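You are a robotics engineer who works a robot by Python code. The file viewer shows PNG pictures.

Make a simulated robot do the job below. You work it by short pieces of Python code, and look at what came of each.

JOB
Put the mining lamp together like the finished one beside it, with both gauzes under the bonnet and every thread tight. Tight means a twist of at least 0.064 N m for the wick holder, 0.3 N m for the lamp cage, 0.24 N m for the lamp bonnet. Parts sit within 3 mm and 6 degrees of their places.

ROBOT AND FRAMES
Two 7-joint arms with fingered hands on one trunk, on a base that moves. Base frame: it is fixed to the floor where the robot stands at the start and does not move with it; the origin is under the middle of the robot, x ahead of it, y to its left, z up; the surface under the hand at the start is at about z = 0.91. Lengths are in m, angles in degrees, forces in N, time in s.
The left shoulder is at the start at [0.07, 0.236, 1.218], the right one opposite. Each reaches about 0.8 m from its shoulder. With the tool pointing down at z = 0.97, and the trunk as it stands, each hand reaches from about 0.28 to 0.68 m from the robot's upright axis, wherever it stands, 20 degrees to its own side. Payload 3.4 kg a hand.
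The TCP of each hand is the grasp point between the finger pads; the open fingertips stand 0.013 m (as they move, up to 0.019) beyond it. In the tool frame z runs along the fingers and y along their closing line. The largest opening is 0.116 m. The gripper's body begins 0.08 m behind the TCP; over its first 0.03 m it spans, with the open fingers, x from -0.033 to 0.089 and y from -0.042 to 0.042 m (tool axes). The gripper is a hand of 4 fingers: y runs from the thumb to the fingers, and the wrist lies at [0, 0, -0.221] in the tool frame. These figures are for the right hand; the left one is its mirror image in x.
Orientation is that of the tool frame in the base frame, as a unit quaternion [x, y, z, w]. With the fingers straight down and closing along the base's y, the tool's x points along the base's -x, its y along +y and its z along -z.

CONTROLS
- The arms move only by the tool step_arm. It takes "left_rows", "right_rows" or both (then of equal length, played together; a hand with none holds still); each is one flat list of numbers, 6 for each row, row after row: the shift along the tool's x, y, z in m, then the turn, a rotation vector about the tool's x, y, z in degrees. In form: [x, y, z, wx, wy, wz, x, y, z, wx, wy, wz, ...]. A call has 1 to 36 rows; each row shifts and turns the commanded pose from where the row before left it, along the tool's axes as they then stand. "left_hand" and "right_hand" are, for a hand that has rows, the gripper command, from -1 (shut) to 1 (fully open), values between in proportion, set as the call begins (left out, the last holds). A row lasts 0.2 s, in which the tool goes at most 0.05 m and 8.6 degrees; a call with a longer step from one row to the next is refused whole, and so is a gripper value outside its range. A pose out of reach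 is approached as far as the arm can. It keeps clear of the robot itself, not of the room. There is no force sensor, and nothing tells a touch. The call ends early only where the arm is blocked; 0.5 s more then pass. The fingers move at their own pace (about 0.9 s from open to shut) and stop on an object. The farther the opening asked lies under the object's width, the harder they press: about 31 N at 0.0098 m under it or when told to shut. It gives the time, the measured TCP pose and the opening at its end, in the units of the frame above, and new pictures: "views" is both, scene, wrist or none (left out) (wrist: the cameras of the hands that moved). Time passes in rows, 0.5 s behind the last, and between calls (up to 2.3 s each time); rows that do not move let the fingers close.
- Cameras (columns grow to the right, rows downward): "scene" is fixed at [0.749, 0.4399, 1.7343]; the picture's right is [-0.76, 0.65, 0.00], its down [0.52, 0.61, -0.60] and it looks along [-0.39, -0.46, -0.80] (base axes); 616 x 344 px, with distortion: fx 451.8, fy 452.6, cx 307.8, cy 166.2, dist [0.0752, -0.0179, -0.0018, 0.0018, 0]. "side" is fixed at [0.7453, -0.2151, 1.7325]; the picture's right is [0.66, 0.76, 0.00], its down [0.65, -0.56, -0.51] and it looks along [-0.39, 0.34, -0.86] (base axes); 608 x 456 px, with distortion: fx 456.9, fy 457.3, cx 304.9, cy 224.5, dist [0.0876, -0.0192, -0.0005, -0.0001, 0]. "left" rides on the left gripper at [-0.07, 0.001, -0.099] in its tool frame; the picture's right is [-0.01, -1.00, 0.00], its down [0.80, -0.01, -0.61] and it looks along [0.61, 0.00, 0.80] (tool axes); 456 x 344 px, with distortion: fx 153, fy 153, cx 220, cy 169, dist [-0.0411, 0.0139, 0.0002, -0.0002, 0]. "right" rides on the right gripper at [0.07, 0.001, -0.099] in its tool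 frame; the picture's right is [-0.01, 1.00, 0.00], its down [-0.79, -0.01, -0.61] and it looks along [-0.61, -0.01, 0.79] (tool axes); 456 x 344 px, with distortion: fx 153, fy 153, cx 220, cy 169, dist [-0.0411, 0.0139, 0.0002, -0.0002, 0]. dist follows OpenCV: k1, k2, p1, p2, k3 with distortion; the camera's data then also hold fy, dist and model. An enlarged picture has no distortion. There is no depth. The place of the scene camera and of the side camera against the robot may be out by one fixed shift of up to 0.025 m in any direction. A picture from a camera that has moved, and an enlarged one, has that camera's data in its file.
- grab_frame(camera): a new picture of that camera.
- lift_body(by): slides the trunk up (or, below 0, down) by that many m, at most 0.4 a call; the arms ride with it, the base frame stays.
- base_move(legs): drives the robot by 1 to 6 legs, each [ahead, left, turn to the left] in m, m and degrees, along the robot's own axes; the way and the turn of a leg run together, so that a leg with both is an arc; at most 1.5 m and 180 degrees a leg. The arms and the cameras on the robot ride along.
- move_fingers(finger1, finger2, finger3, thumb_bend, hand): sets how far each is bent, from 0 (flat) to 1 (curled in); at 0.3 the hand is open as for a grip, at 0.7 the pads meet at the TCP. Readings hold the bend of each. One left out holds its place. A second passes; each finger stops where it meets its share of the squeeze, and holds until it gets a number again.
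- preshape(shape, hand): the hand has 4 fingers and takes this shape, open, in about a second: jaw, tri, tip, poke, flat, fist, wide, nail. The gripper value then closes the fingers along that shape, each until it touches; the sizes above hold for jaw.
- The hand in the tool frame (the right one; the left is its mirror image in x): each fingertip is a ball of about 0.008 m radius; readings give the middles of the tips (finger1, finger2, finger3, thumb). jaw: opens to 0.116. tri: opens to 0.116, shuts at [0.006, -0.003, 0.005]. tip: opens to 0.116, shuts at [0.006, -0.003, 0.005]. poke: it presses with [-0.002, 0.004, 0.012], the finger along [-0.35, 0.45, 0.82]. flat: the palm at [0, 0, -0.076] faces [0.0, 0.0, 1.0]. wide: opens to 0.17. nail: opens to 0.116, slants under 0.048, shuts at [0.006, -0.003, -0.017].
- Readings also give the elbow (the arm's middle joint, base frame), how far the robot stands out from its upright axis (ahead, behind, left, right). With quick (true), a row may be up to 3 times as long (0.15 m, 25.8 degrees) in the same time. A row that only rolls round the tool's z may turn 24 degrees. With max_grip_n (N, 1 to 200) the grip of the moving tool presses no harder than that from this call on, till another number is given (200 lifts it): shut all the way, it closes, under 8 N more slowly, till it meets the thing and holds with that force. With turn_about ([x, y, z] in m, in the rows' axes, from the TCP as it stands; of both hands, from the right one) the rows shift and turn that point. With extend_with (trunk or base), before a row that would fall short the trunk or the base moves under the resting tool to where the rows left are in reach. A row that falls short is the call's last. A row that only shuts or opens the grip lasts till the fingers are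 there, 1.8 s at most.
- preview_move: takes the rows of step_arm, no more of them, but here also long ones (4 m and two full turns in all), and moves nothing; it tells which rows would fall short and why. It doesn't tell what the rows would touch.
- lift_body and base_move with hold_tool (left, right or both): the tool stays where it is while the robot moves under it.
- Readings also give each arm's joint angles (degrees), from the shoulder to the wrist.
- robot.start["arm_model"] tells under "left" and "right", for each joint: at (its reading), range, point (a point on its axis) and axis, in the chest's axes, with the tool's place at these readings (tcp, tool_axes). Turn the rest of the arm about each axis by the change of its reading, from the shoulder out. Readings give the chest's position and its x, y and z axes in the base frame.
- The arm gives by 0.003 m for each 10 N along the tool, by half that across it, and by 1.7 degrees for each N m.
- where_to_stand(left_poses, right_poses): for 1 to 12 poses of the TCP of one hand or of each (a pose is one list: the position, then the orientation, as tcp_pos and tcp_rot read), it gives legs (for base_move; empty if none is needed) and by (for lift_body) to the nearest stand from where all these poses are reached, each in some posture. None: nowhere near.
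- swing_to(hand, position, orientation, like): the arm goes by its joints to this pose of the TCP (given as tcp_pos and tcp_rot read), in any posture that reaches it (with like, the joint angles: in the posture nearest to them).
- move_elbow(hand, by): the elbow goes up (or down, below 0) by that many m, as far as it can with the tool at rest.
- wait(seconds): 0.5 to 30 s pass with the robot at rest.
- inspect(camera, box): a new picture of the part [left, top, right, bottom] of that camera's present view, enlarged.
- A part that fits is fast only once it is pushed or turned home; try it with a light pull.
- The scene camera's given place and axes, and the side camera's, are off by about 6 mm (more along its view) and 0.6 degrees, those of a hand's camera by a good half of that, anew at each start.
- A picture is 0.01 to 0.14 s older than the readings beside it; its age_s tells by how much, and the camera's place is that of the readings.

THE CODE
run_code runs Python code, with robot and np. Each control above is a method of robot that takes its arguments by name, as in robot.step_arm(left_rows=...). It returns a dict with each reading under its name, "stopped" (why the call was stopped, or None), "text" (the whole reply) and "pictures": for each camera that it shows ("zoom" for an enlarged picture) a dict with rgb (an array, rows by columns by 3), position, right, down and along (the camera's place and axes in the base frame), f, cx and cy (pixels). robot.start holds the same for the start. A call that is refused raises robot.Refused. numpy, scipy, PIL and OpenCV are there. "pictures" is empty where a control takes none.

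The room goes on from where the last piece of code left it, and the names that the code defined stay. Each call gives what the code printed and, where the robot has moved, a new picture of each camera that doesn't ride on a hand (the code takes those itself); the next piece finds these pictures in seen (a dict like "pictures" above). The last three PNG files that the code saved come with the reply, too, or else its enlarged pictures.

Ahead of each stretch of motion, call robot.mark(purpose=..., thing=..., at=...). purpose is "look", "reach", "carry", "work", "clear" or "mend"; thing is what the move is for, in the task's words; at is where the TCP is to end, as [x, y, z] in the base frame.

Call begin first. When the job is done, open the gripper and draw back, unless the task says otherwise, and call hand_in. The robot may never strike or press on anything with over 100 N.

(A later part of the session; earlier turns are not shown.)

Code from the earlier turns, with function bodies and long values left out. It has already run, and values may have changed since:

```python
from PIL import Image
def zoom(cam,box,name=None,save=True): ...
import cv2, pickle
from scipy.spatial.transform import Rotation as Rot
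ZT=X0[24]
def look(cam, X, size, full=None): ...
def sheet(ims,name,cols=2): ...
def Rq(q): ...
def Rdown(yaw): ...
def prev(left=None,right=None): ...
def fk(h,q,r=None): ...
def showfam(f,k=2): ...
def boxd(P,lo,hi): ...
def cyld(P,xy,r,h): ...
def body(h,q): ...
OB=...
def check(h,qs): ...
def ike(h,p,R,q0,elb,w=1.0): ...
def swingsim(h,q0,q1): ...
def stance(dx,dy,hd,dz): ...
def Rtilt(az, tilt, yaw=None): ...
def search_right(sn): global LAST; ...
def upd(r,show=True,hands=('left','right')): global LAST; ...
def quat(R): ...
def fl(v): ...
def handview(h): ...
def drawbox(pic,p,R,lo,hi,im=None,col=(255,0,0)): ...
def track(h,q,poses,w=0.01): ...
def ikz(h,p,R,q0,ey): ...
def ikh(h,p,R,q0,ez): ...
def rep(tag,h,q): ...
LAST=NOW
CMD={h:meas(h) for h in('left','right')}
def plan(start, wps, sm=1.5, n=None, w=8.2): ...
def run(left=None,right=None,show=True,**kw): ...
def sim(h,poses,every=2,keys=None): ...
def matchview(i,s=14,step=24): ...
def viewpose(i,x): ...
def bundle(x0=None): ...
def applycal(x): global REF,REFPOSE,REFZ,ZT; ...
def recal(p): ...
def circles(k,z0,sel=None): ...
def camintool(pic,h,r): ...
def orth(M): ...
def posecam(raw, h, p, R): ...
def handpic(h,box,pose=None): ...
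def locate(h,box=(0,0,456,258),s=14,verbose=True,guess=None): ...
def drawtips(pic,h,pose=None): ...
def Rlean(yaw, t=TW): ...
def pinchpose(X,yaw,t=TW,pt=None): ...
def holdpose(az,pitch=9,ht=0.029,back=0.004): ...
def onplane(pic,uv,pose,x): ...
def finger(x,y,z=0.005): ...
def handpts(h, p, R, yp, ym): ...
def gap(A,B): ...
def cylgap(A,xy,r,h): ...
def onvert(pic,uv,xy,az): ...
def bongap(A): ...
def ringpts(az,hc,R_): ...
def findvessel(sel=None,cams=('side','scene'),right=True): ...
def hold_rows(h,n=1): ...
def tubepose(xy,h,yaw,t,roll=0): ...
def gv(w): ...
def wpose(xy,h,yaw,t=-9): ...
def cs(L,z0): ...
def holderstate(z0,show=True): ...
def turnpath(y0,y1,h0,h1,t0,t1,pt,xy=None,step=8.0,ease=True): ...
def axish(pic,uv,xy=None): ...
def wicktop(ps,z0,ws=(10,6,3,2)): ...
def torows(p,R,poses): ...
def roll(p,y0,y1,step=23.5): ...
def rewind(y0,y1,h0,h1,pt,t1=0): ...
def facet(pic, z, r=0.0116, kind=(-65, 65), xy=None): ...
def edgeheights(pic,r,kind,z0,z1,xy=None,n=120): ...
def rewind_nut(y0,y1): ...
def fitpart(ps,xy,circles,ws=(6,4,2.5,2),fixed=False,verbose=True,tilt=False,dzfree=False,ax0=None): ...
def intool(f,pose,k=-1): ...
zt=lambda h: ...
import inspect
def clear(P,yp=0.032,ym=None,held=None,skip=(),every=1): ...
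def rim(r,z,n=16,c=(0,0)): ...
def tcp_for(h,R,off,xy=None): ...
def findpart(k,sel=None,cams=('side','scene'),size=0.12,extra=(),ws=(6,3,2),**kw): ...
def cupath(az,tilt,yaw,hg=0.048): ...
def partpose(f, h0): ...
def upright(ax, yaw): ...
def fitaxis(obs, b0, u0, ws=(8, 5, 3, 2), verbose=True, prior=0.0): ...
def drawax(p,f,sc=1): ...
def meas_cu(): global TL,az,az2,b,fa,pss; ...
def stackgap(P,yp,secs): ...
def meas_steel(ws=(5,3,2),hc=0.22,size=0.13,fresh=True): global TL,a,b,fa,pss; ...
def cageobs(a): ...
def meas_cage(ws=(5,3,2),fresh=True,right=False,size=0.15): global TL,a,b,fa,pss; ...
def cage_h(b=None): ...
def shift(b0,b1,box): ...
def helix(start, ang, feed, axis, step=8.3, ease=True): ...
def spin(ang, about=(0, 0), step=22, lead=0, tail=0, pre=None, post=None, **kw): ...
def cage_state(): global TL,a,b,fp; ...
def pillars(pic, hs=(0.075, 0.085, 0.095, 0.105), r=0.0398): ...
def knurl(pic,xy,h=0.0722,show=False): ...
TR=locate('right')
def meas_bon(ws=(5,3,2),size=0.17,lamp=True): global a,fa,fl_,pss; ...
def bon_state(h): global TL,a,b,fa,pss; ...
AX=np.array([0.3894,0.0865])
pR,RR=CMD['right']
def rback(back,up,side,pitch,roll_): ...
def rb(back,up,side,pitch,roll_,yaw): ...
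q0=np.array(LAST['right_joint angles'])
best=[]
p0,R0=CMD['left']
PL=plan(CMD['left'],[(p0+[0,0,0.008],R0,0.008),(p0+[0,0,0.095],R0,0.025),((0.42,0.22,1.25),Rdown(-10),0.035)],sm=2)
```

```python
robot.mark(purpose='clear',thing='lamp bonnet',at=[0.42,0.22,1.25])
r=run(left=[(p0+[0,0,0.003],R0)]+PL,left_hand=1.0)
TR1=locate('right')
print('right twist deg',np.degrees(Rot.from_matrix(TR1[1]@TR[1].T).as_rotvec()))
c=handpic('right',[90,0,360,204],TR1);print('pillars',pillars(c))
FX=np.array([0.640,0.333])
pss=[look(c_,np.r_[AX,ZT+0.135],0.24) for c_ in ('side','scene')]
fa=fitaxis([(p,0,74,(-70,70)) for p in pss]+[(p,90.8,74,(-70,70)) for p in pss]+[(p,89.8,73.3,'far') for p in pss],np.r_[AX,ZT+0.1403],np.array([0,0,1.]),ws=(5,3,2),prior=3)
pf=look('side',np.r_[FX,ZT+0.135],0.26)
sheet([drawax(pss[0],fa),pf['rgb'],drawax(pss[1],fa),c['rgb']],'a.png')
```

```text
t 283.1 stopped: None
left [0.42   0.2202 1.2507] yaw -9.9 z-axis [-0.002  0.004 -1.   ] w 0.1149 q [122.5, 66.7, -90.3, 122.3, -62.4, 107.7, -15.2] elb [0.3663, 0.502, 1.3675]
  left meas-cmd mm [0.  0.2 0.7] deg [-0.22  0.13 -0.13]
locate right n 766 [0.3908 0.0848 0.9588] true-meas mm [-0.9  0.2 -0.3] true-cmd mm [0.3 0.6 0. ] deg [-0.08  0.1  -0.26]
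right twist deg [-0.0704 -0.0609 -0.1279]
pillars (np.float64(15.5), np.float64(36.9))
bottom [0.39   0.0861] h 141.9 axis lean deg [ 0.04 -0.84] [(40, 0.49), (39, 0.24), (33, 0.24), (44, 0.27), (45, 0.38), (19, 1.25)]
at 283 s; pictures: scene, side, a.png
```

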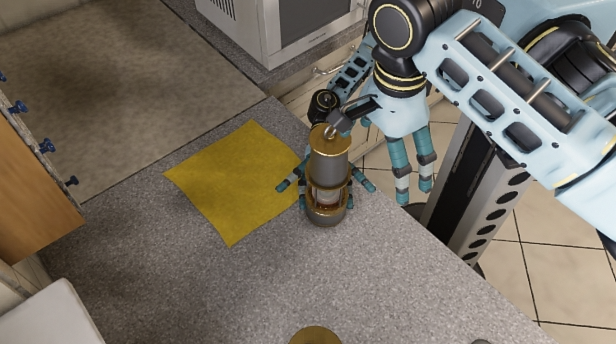

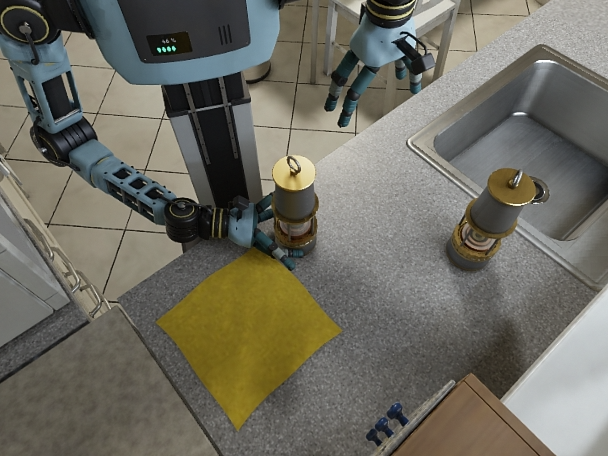

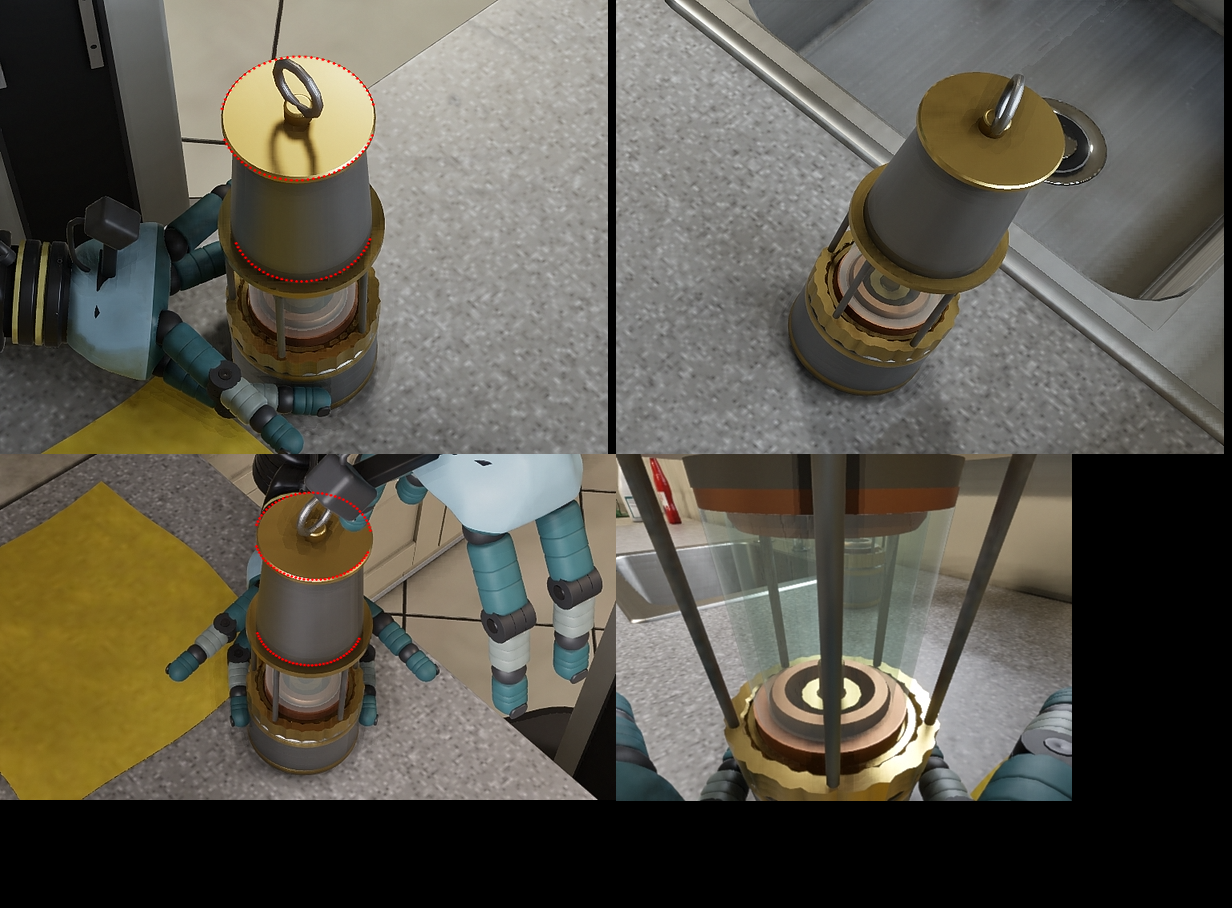

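```python
args=(0.14,0.05,0.05,0,8,-15)
m=rb(0.062,0.015,0.003,0,args[4]*0.5,args[5]*0.45);e=rb(*args)
PR=plan(CMD['right'],[(m[0],m[1],0.018),(e[0],e[1],0.025)],sm=2)
qs=np.array(track('right',np.array(LAST['right_joint angles']),PR));print([fk('right',q)[2][3].round(3) for q in qs[4:6]],len(PR))
robot.mark(purpose='clear',thing='oil vessel of the lamp',at=[float(v) for v in e[0]])
r=run(right=hold_rows('right',1)+PR[:5],right_hand=1.0)
q=np.array(LAST['right_joint angles']);qs=np.array(track('right',q,PR[5:]))
print('now',check('right',[q])['mw'],'rest of the way',check('right',qs)['mw'],[fk('right',q_)[2][3].round(3) for q_ in qs])
c=robot.grab_frame(camera='right')['pictures']['right']
Image.fromarray(cv2.resize(c['rgb'],None,fx=2,fy=2,interpolation=cv2.INTER_CUBIC)).save('a.png')
```

```text
[array([-0.113, -0.179,  1.046]), array([-0.136, -0.183,  1.056])] 10
t 284.9 stopped: None
right [0.3444 0.0385 0.978 ] yaw -161.7 z-axis [ 0.727  0.669 -0.155] w 0.1159 q [-14.2, 26.2, -33.1, 115.6, -93.2, 28.9, -162.5] elb [-0.1163, -0.1793, 1.0472]
  right meas-cmd mm [1.8 0.3 1.8] deg [-0.21 -0.31  0.03]
now 0.045 rest of the way 0.05 [array([-0.137, -0.182,  1.056]), array([-0.161, -0.185,  1.069]), array([-0.185, -0.187,  1.085]), array([-0.202, -0.187,  1.097]), array([-0.208, -0.187,  1.102])]
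at 285 s; pictures: scene, side, a.png
```

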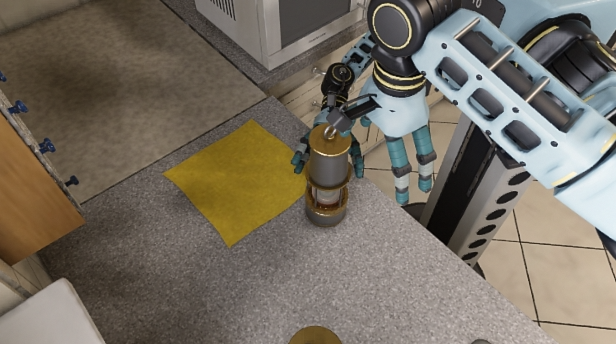

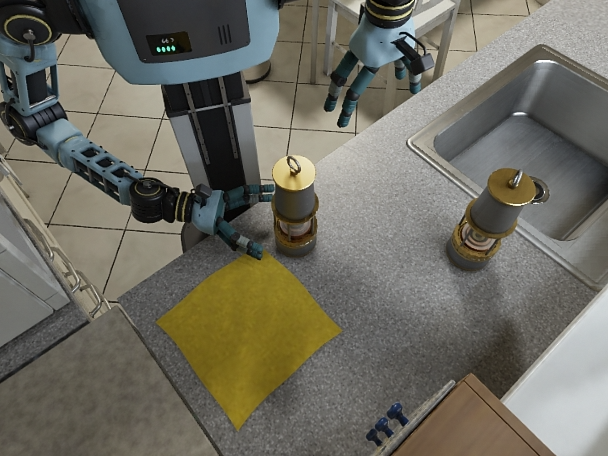

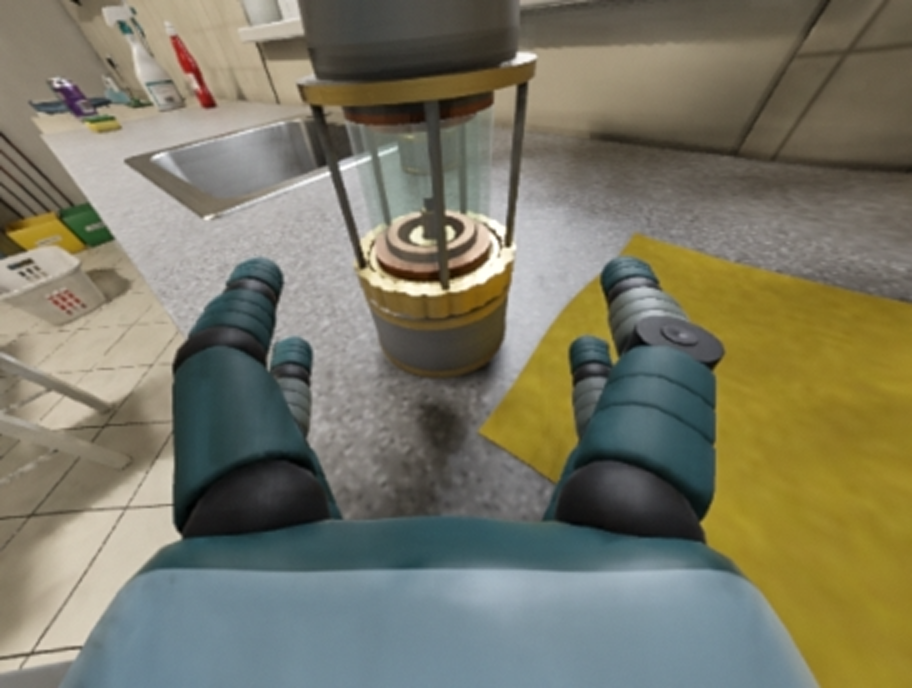

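```python
z1=zoom('right',[135,5,285,118])
r=run(right=PR[5:])
TR2=locate('right')
z2=handpic('right',[90,0,360,204],TR2)
c=robot.grab_frame(camera='right')['pictures']['right']
sheet([cv2.resize(x['rgb'],None,fx=1.5,fy=1.5,interpolation=cv2.INTER_CUBIC) for x in (z1,z2)],'a.png')
Image.fromarray(cv2.resize(c['rgb'],None,fx=2,fy=2,interpolation=cv2.INTER_CUBIC)).save('b.png')
```

```text
t 286.4 stopped: None
right [0.2622 0.0101 1.0086] yaw 173.6 z-axis [ 0.811  0.565 -0.152] w 0.1153 q [-38.0, 37.4, -23.4, 134.0, -87.4, 19.0, -166.2] elb [-0.2069, -0.1914, 1.1033]
  right meas-cmd mm [ 0.1  0.9 -0.1] deg [-0.08 -0.14 -0.2 ]
locate right n 1197 [0.2625 0.0109 1.0088] true-meas mm [0.3 0.8 0.2] true-cmd mm [0.4 1.7 0. ] deg [-0.29  0.14  0.27]
at 286 s; pictures: scene, side, a.png, b.png
```

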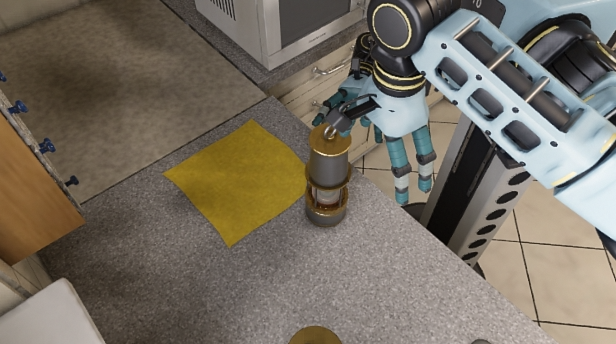

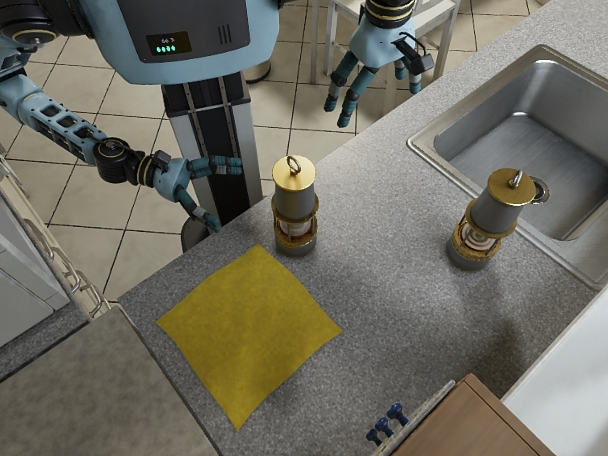

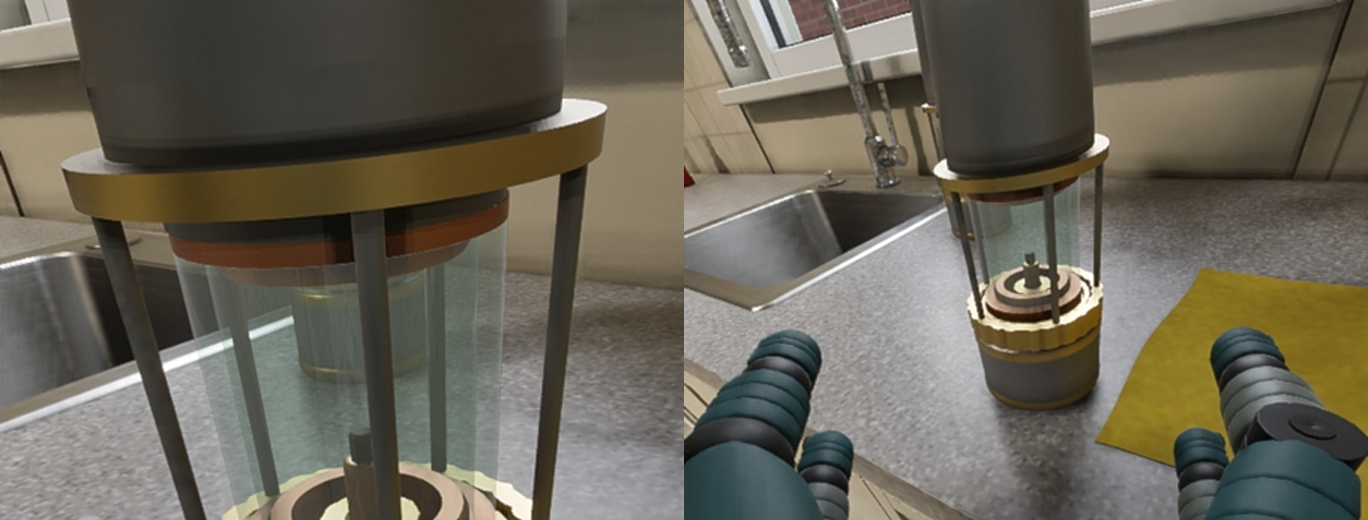

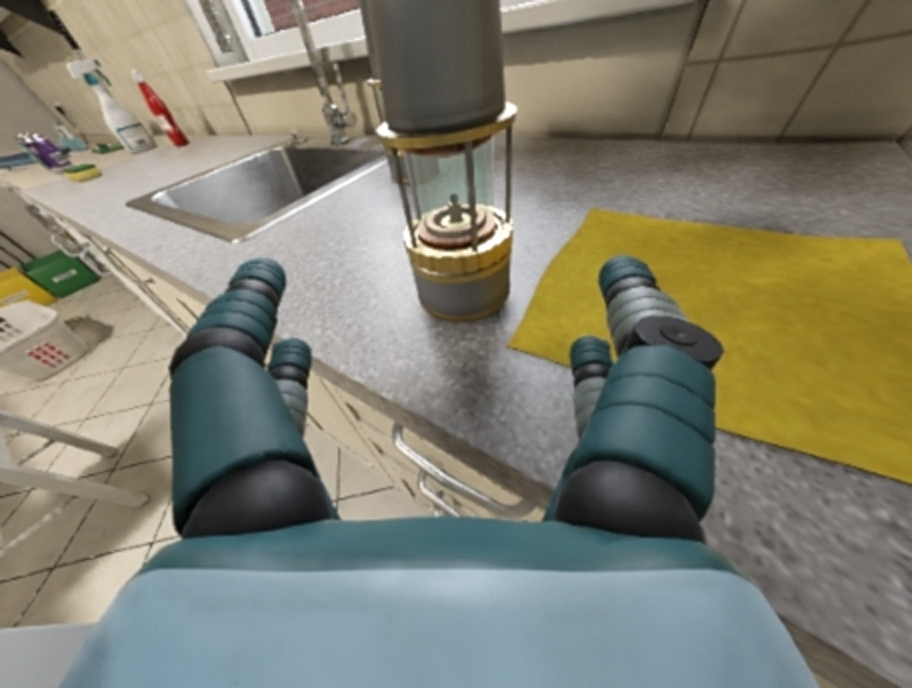

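```python
z=handpic('right',[170,30,290,120],TR2)
ps=[look('side',np.r_[AX,ZT+0.135],0.24),look('scene',np.r_[AX,ZT+0.135],0.24),z]
obs=[(p,140.3,74,(-70,70)) for p in ps]+[(p,135.2,87.1,(-60,60)) for p in ps]+[(p,231.1,74,(-70,70)) for p in ps[:2]]+[(p,0,83.7,(-60,60)) for p in ps[:2]]
f1=fitaxis(obs,np.r_[AX,ZT],np.array([0,0,1.]),ws=(4,3,2),prior=3)
pf=look('side',np.r_[FX,ZT+0.135],0.26)
f2=fitaxis([(pf,140.3,74,(-70,70)),(pf,135.2,87.1,(-60,60)),(pf,231.1,74,(-70,70)),(pf,0,83.7,(-60,60))],np.r_[FX,ZT],np.array([0,0,1.]),ws=(6,4,2),prior=8)
sheet([drawax(ps[0],f1),drawax(pf,f2)],'a.png')
s0=robot.start['pictures']['side']['rgb'];s1=robot.grab_frame(camera='side')['pictures']['side']['rgb']
sheet([s0,s1],'b.png')
```

```text
bottom [0.3897 0.0857] h 0.3 axis lean deg [-0.07 -0.14] [(31, 0.27), (40, 0.43), (32, 0.27), (42, 0.23), (38, 0.19), (43, 0.28), (29, 0.15), (33, 1.45), (44, 0.27), (41, 0.24)]
bottom [0.64   0.3331] h 0.6 axis lean deg [0.05 0.1 ] [(45, 0.04), (44, 0.03), (34, 0.02), (28, 0.19)]
at 286 s; pictures: a.png, b.png
```

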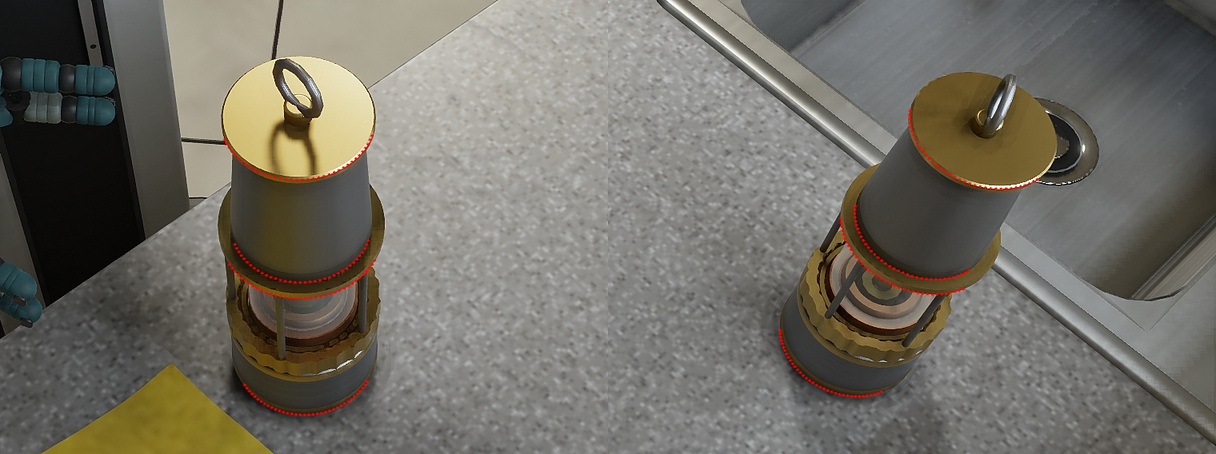

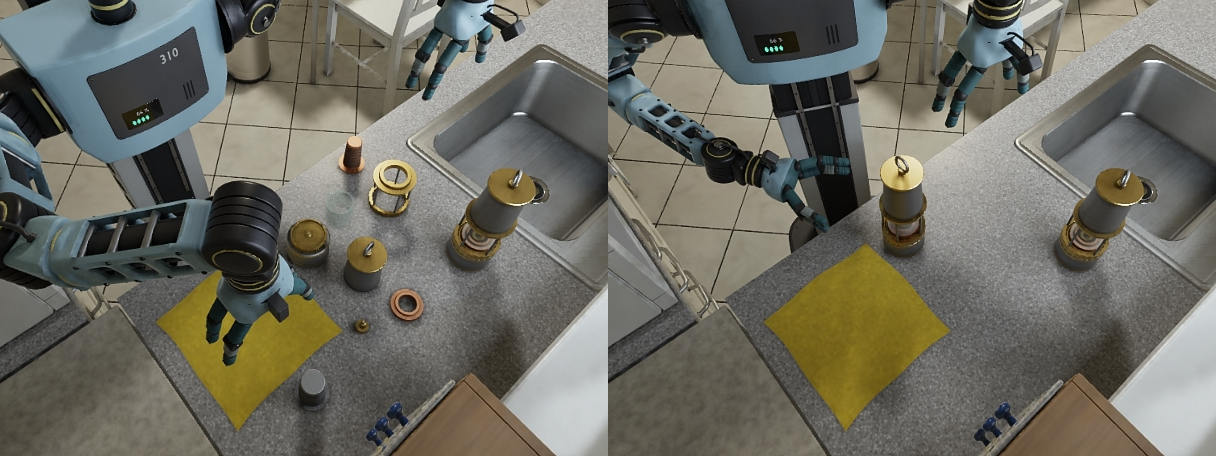

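Request:
hand_in()

```text
Handed in.
```

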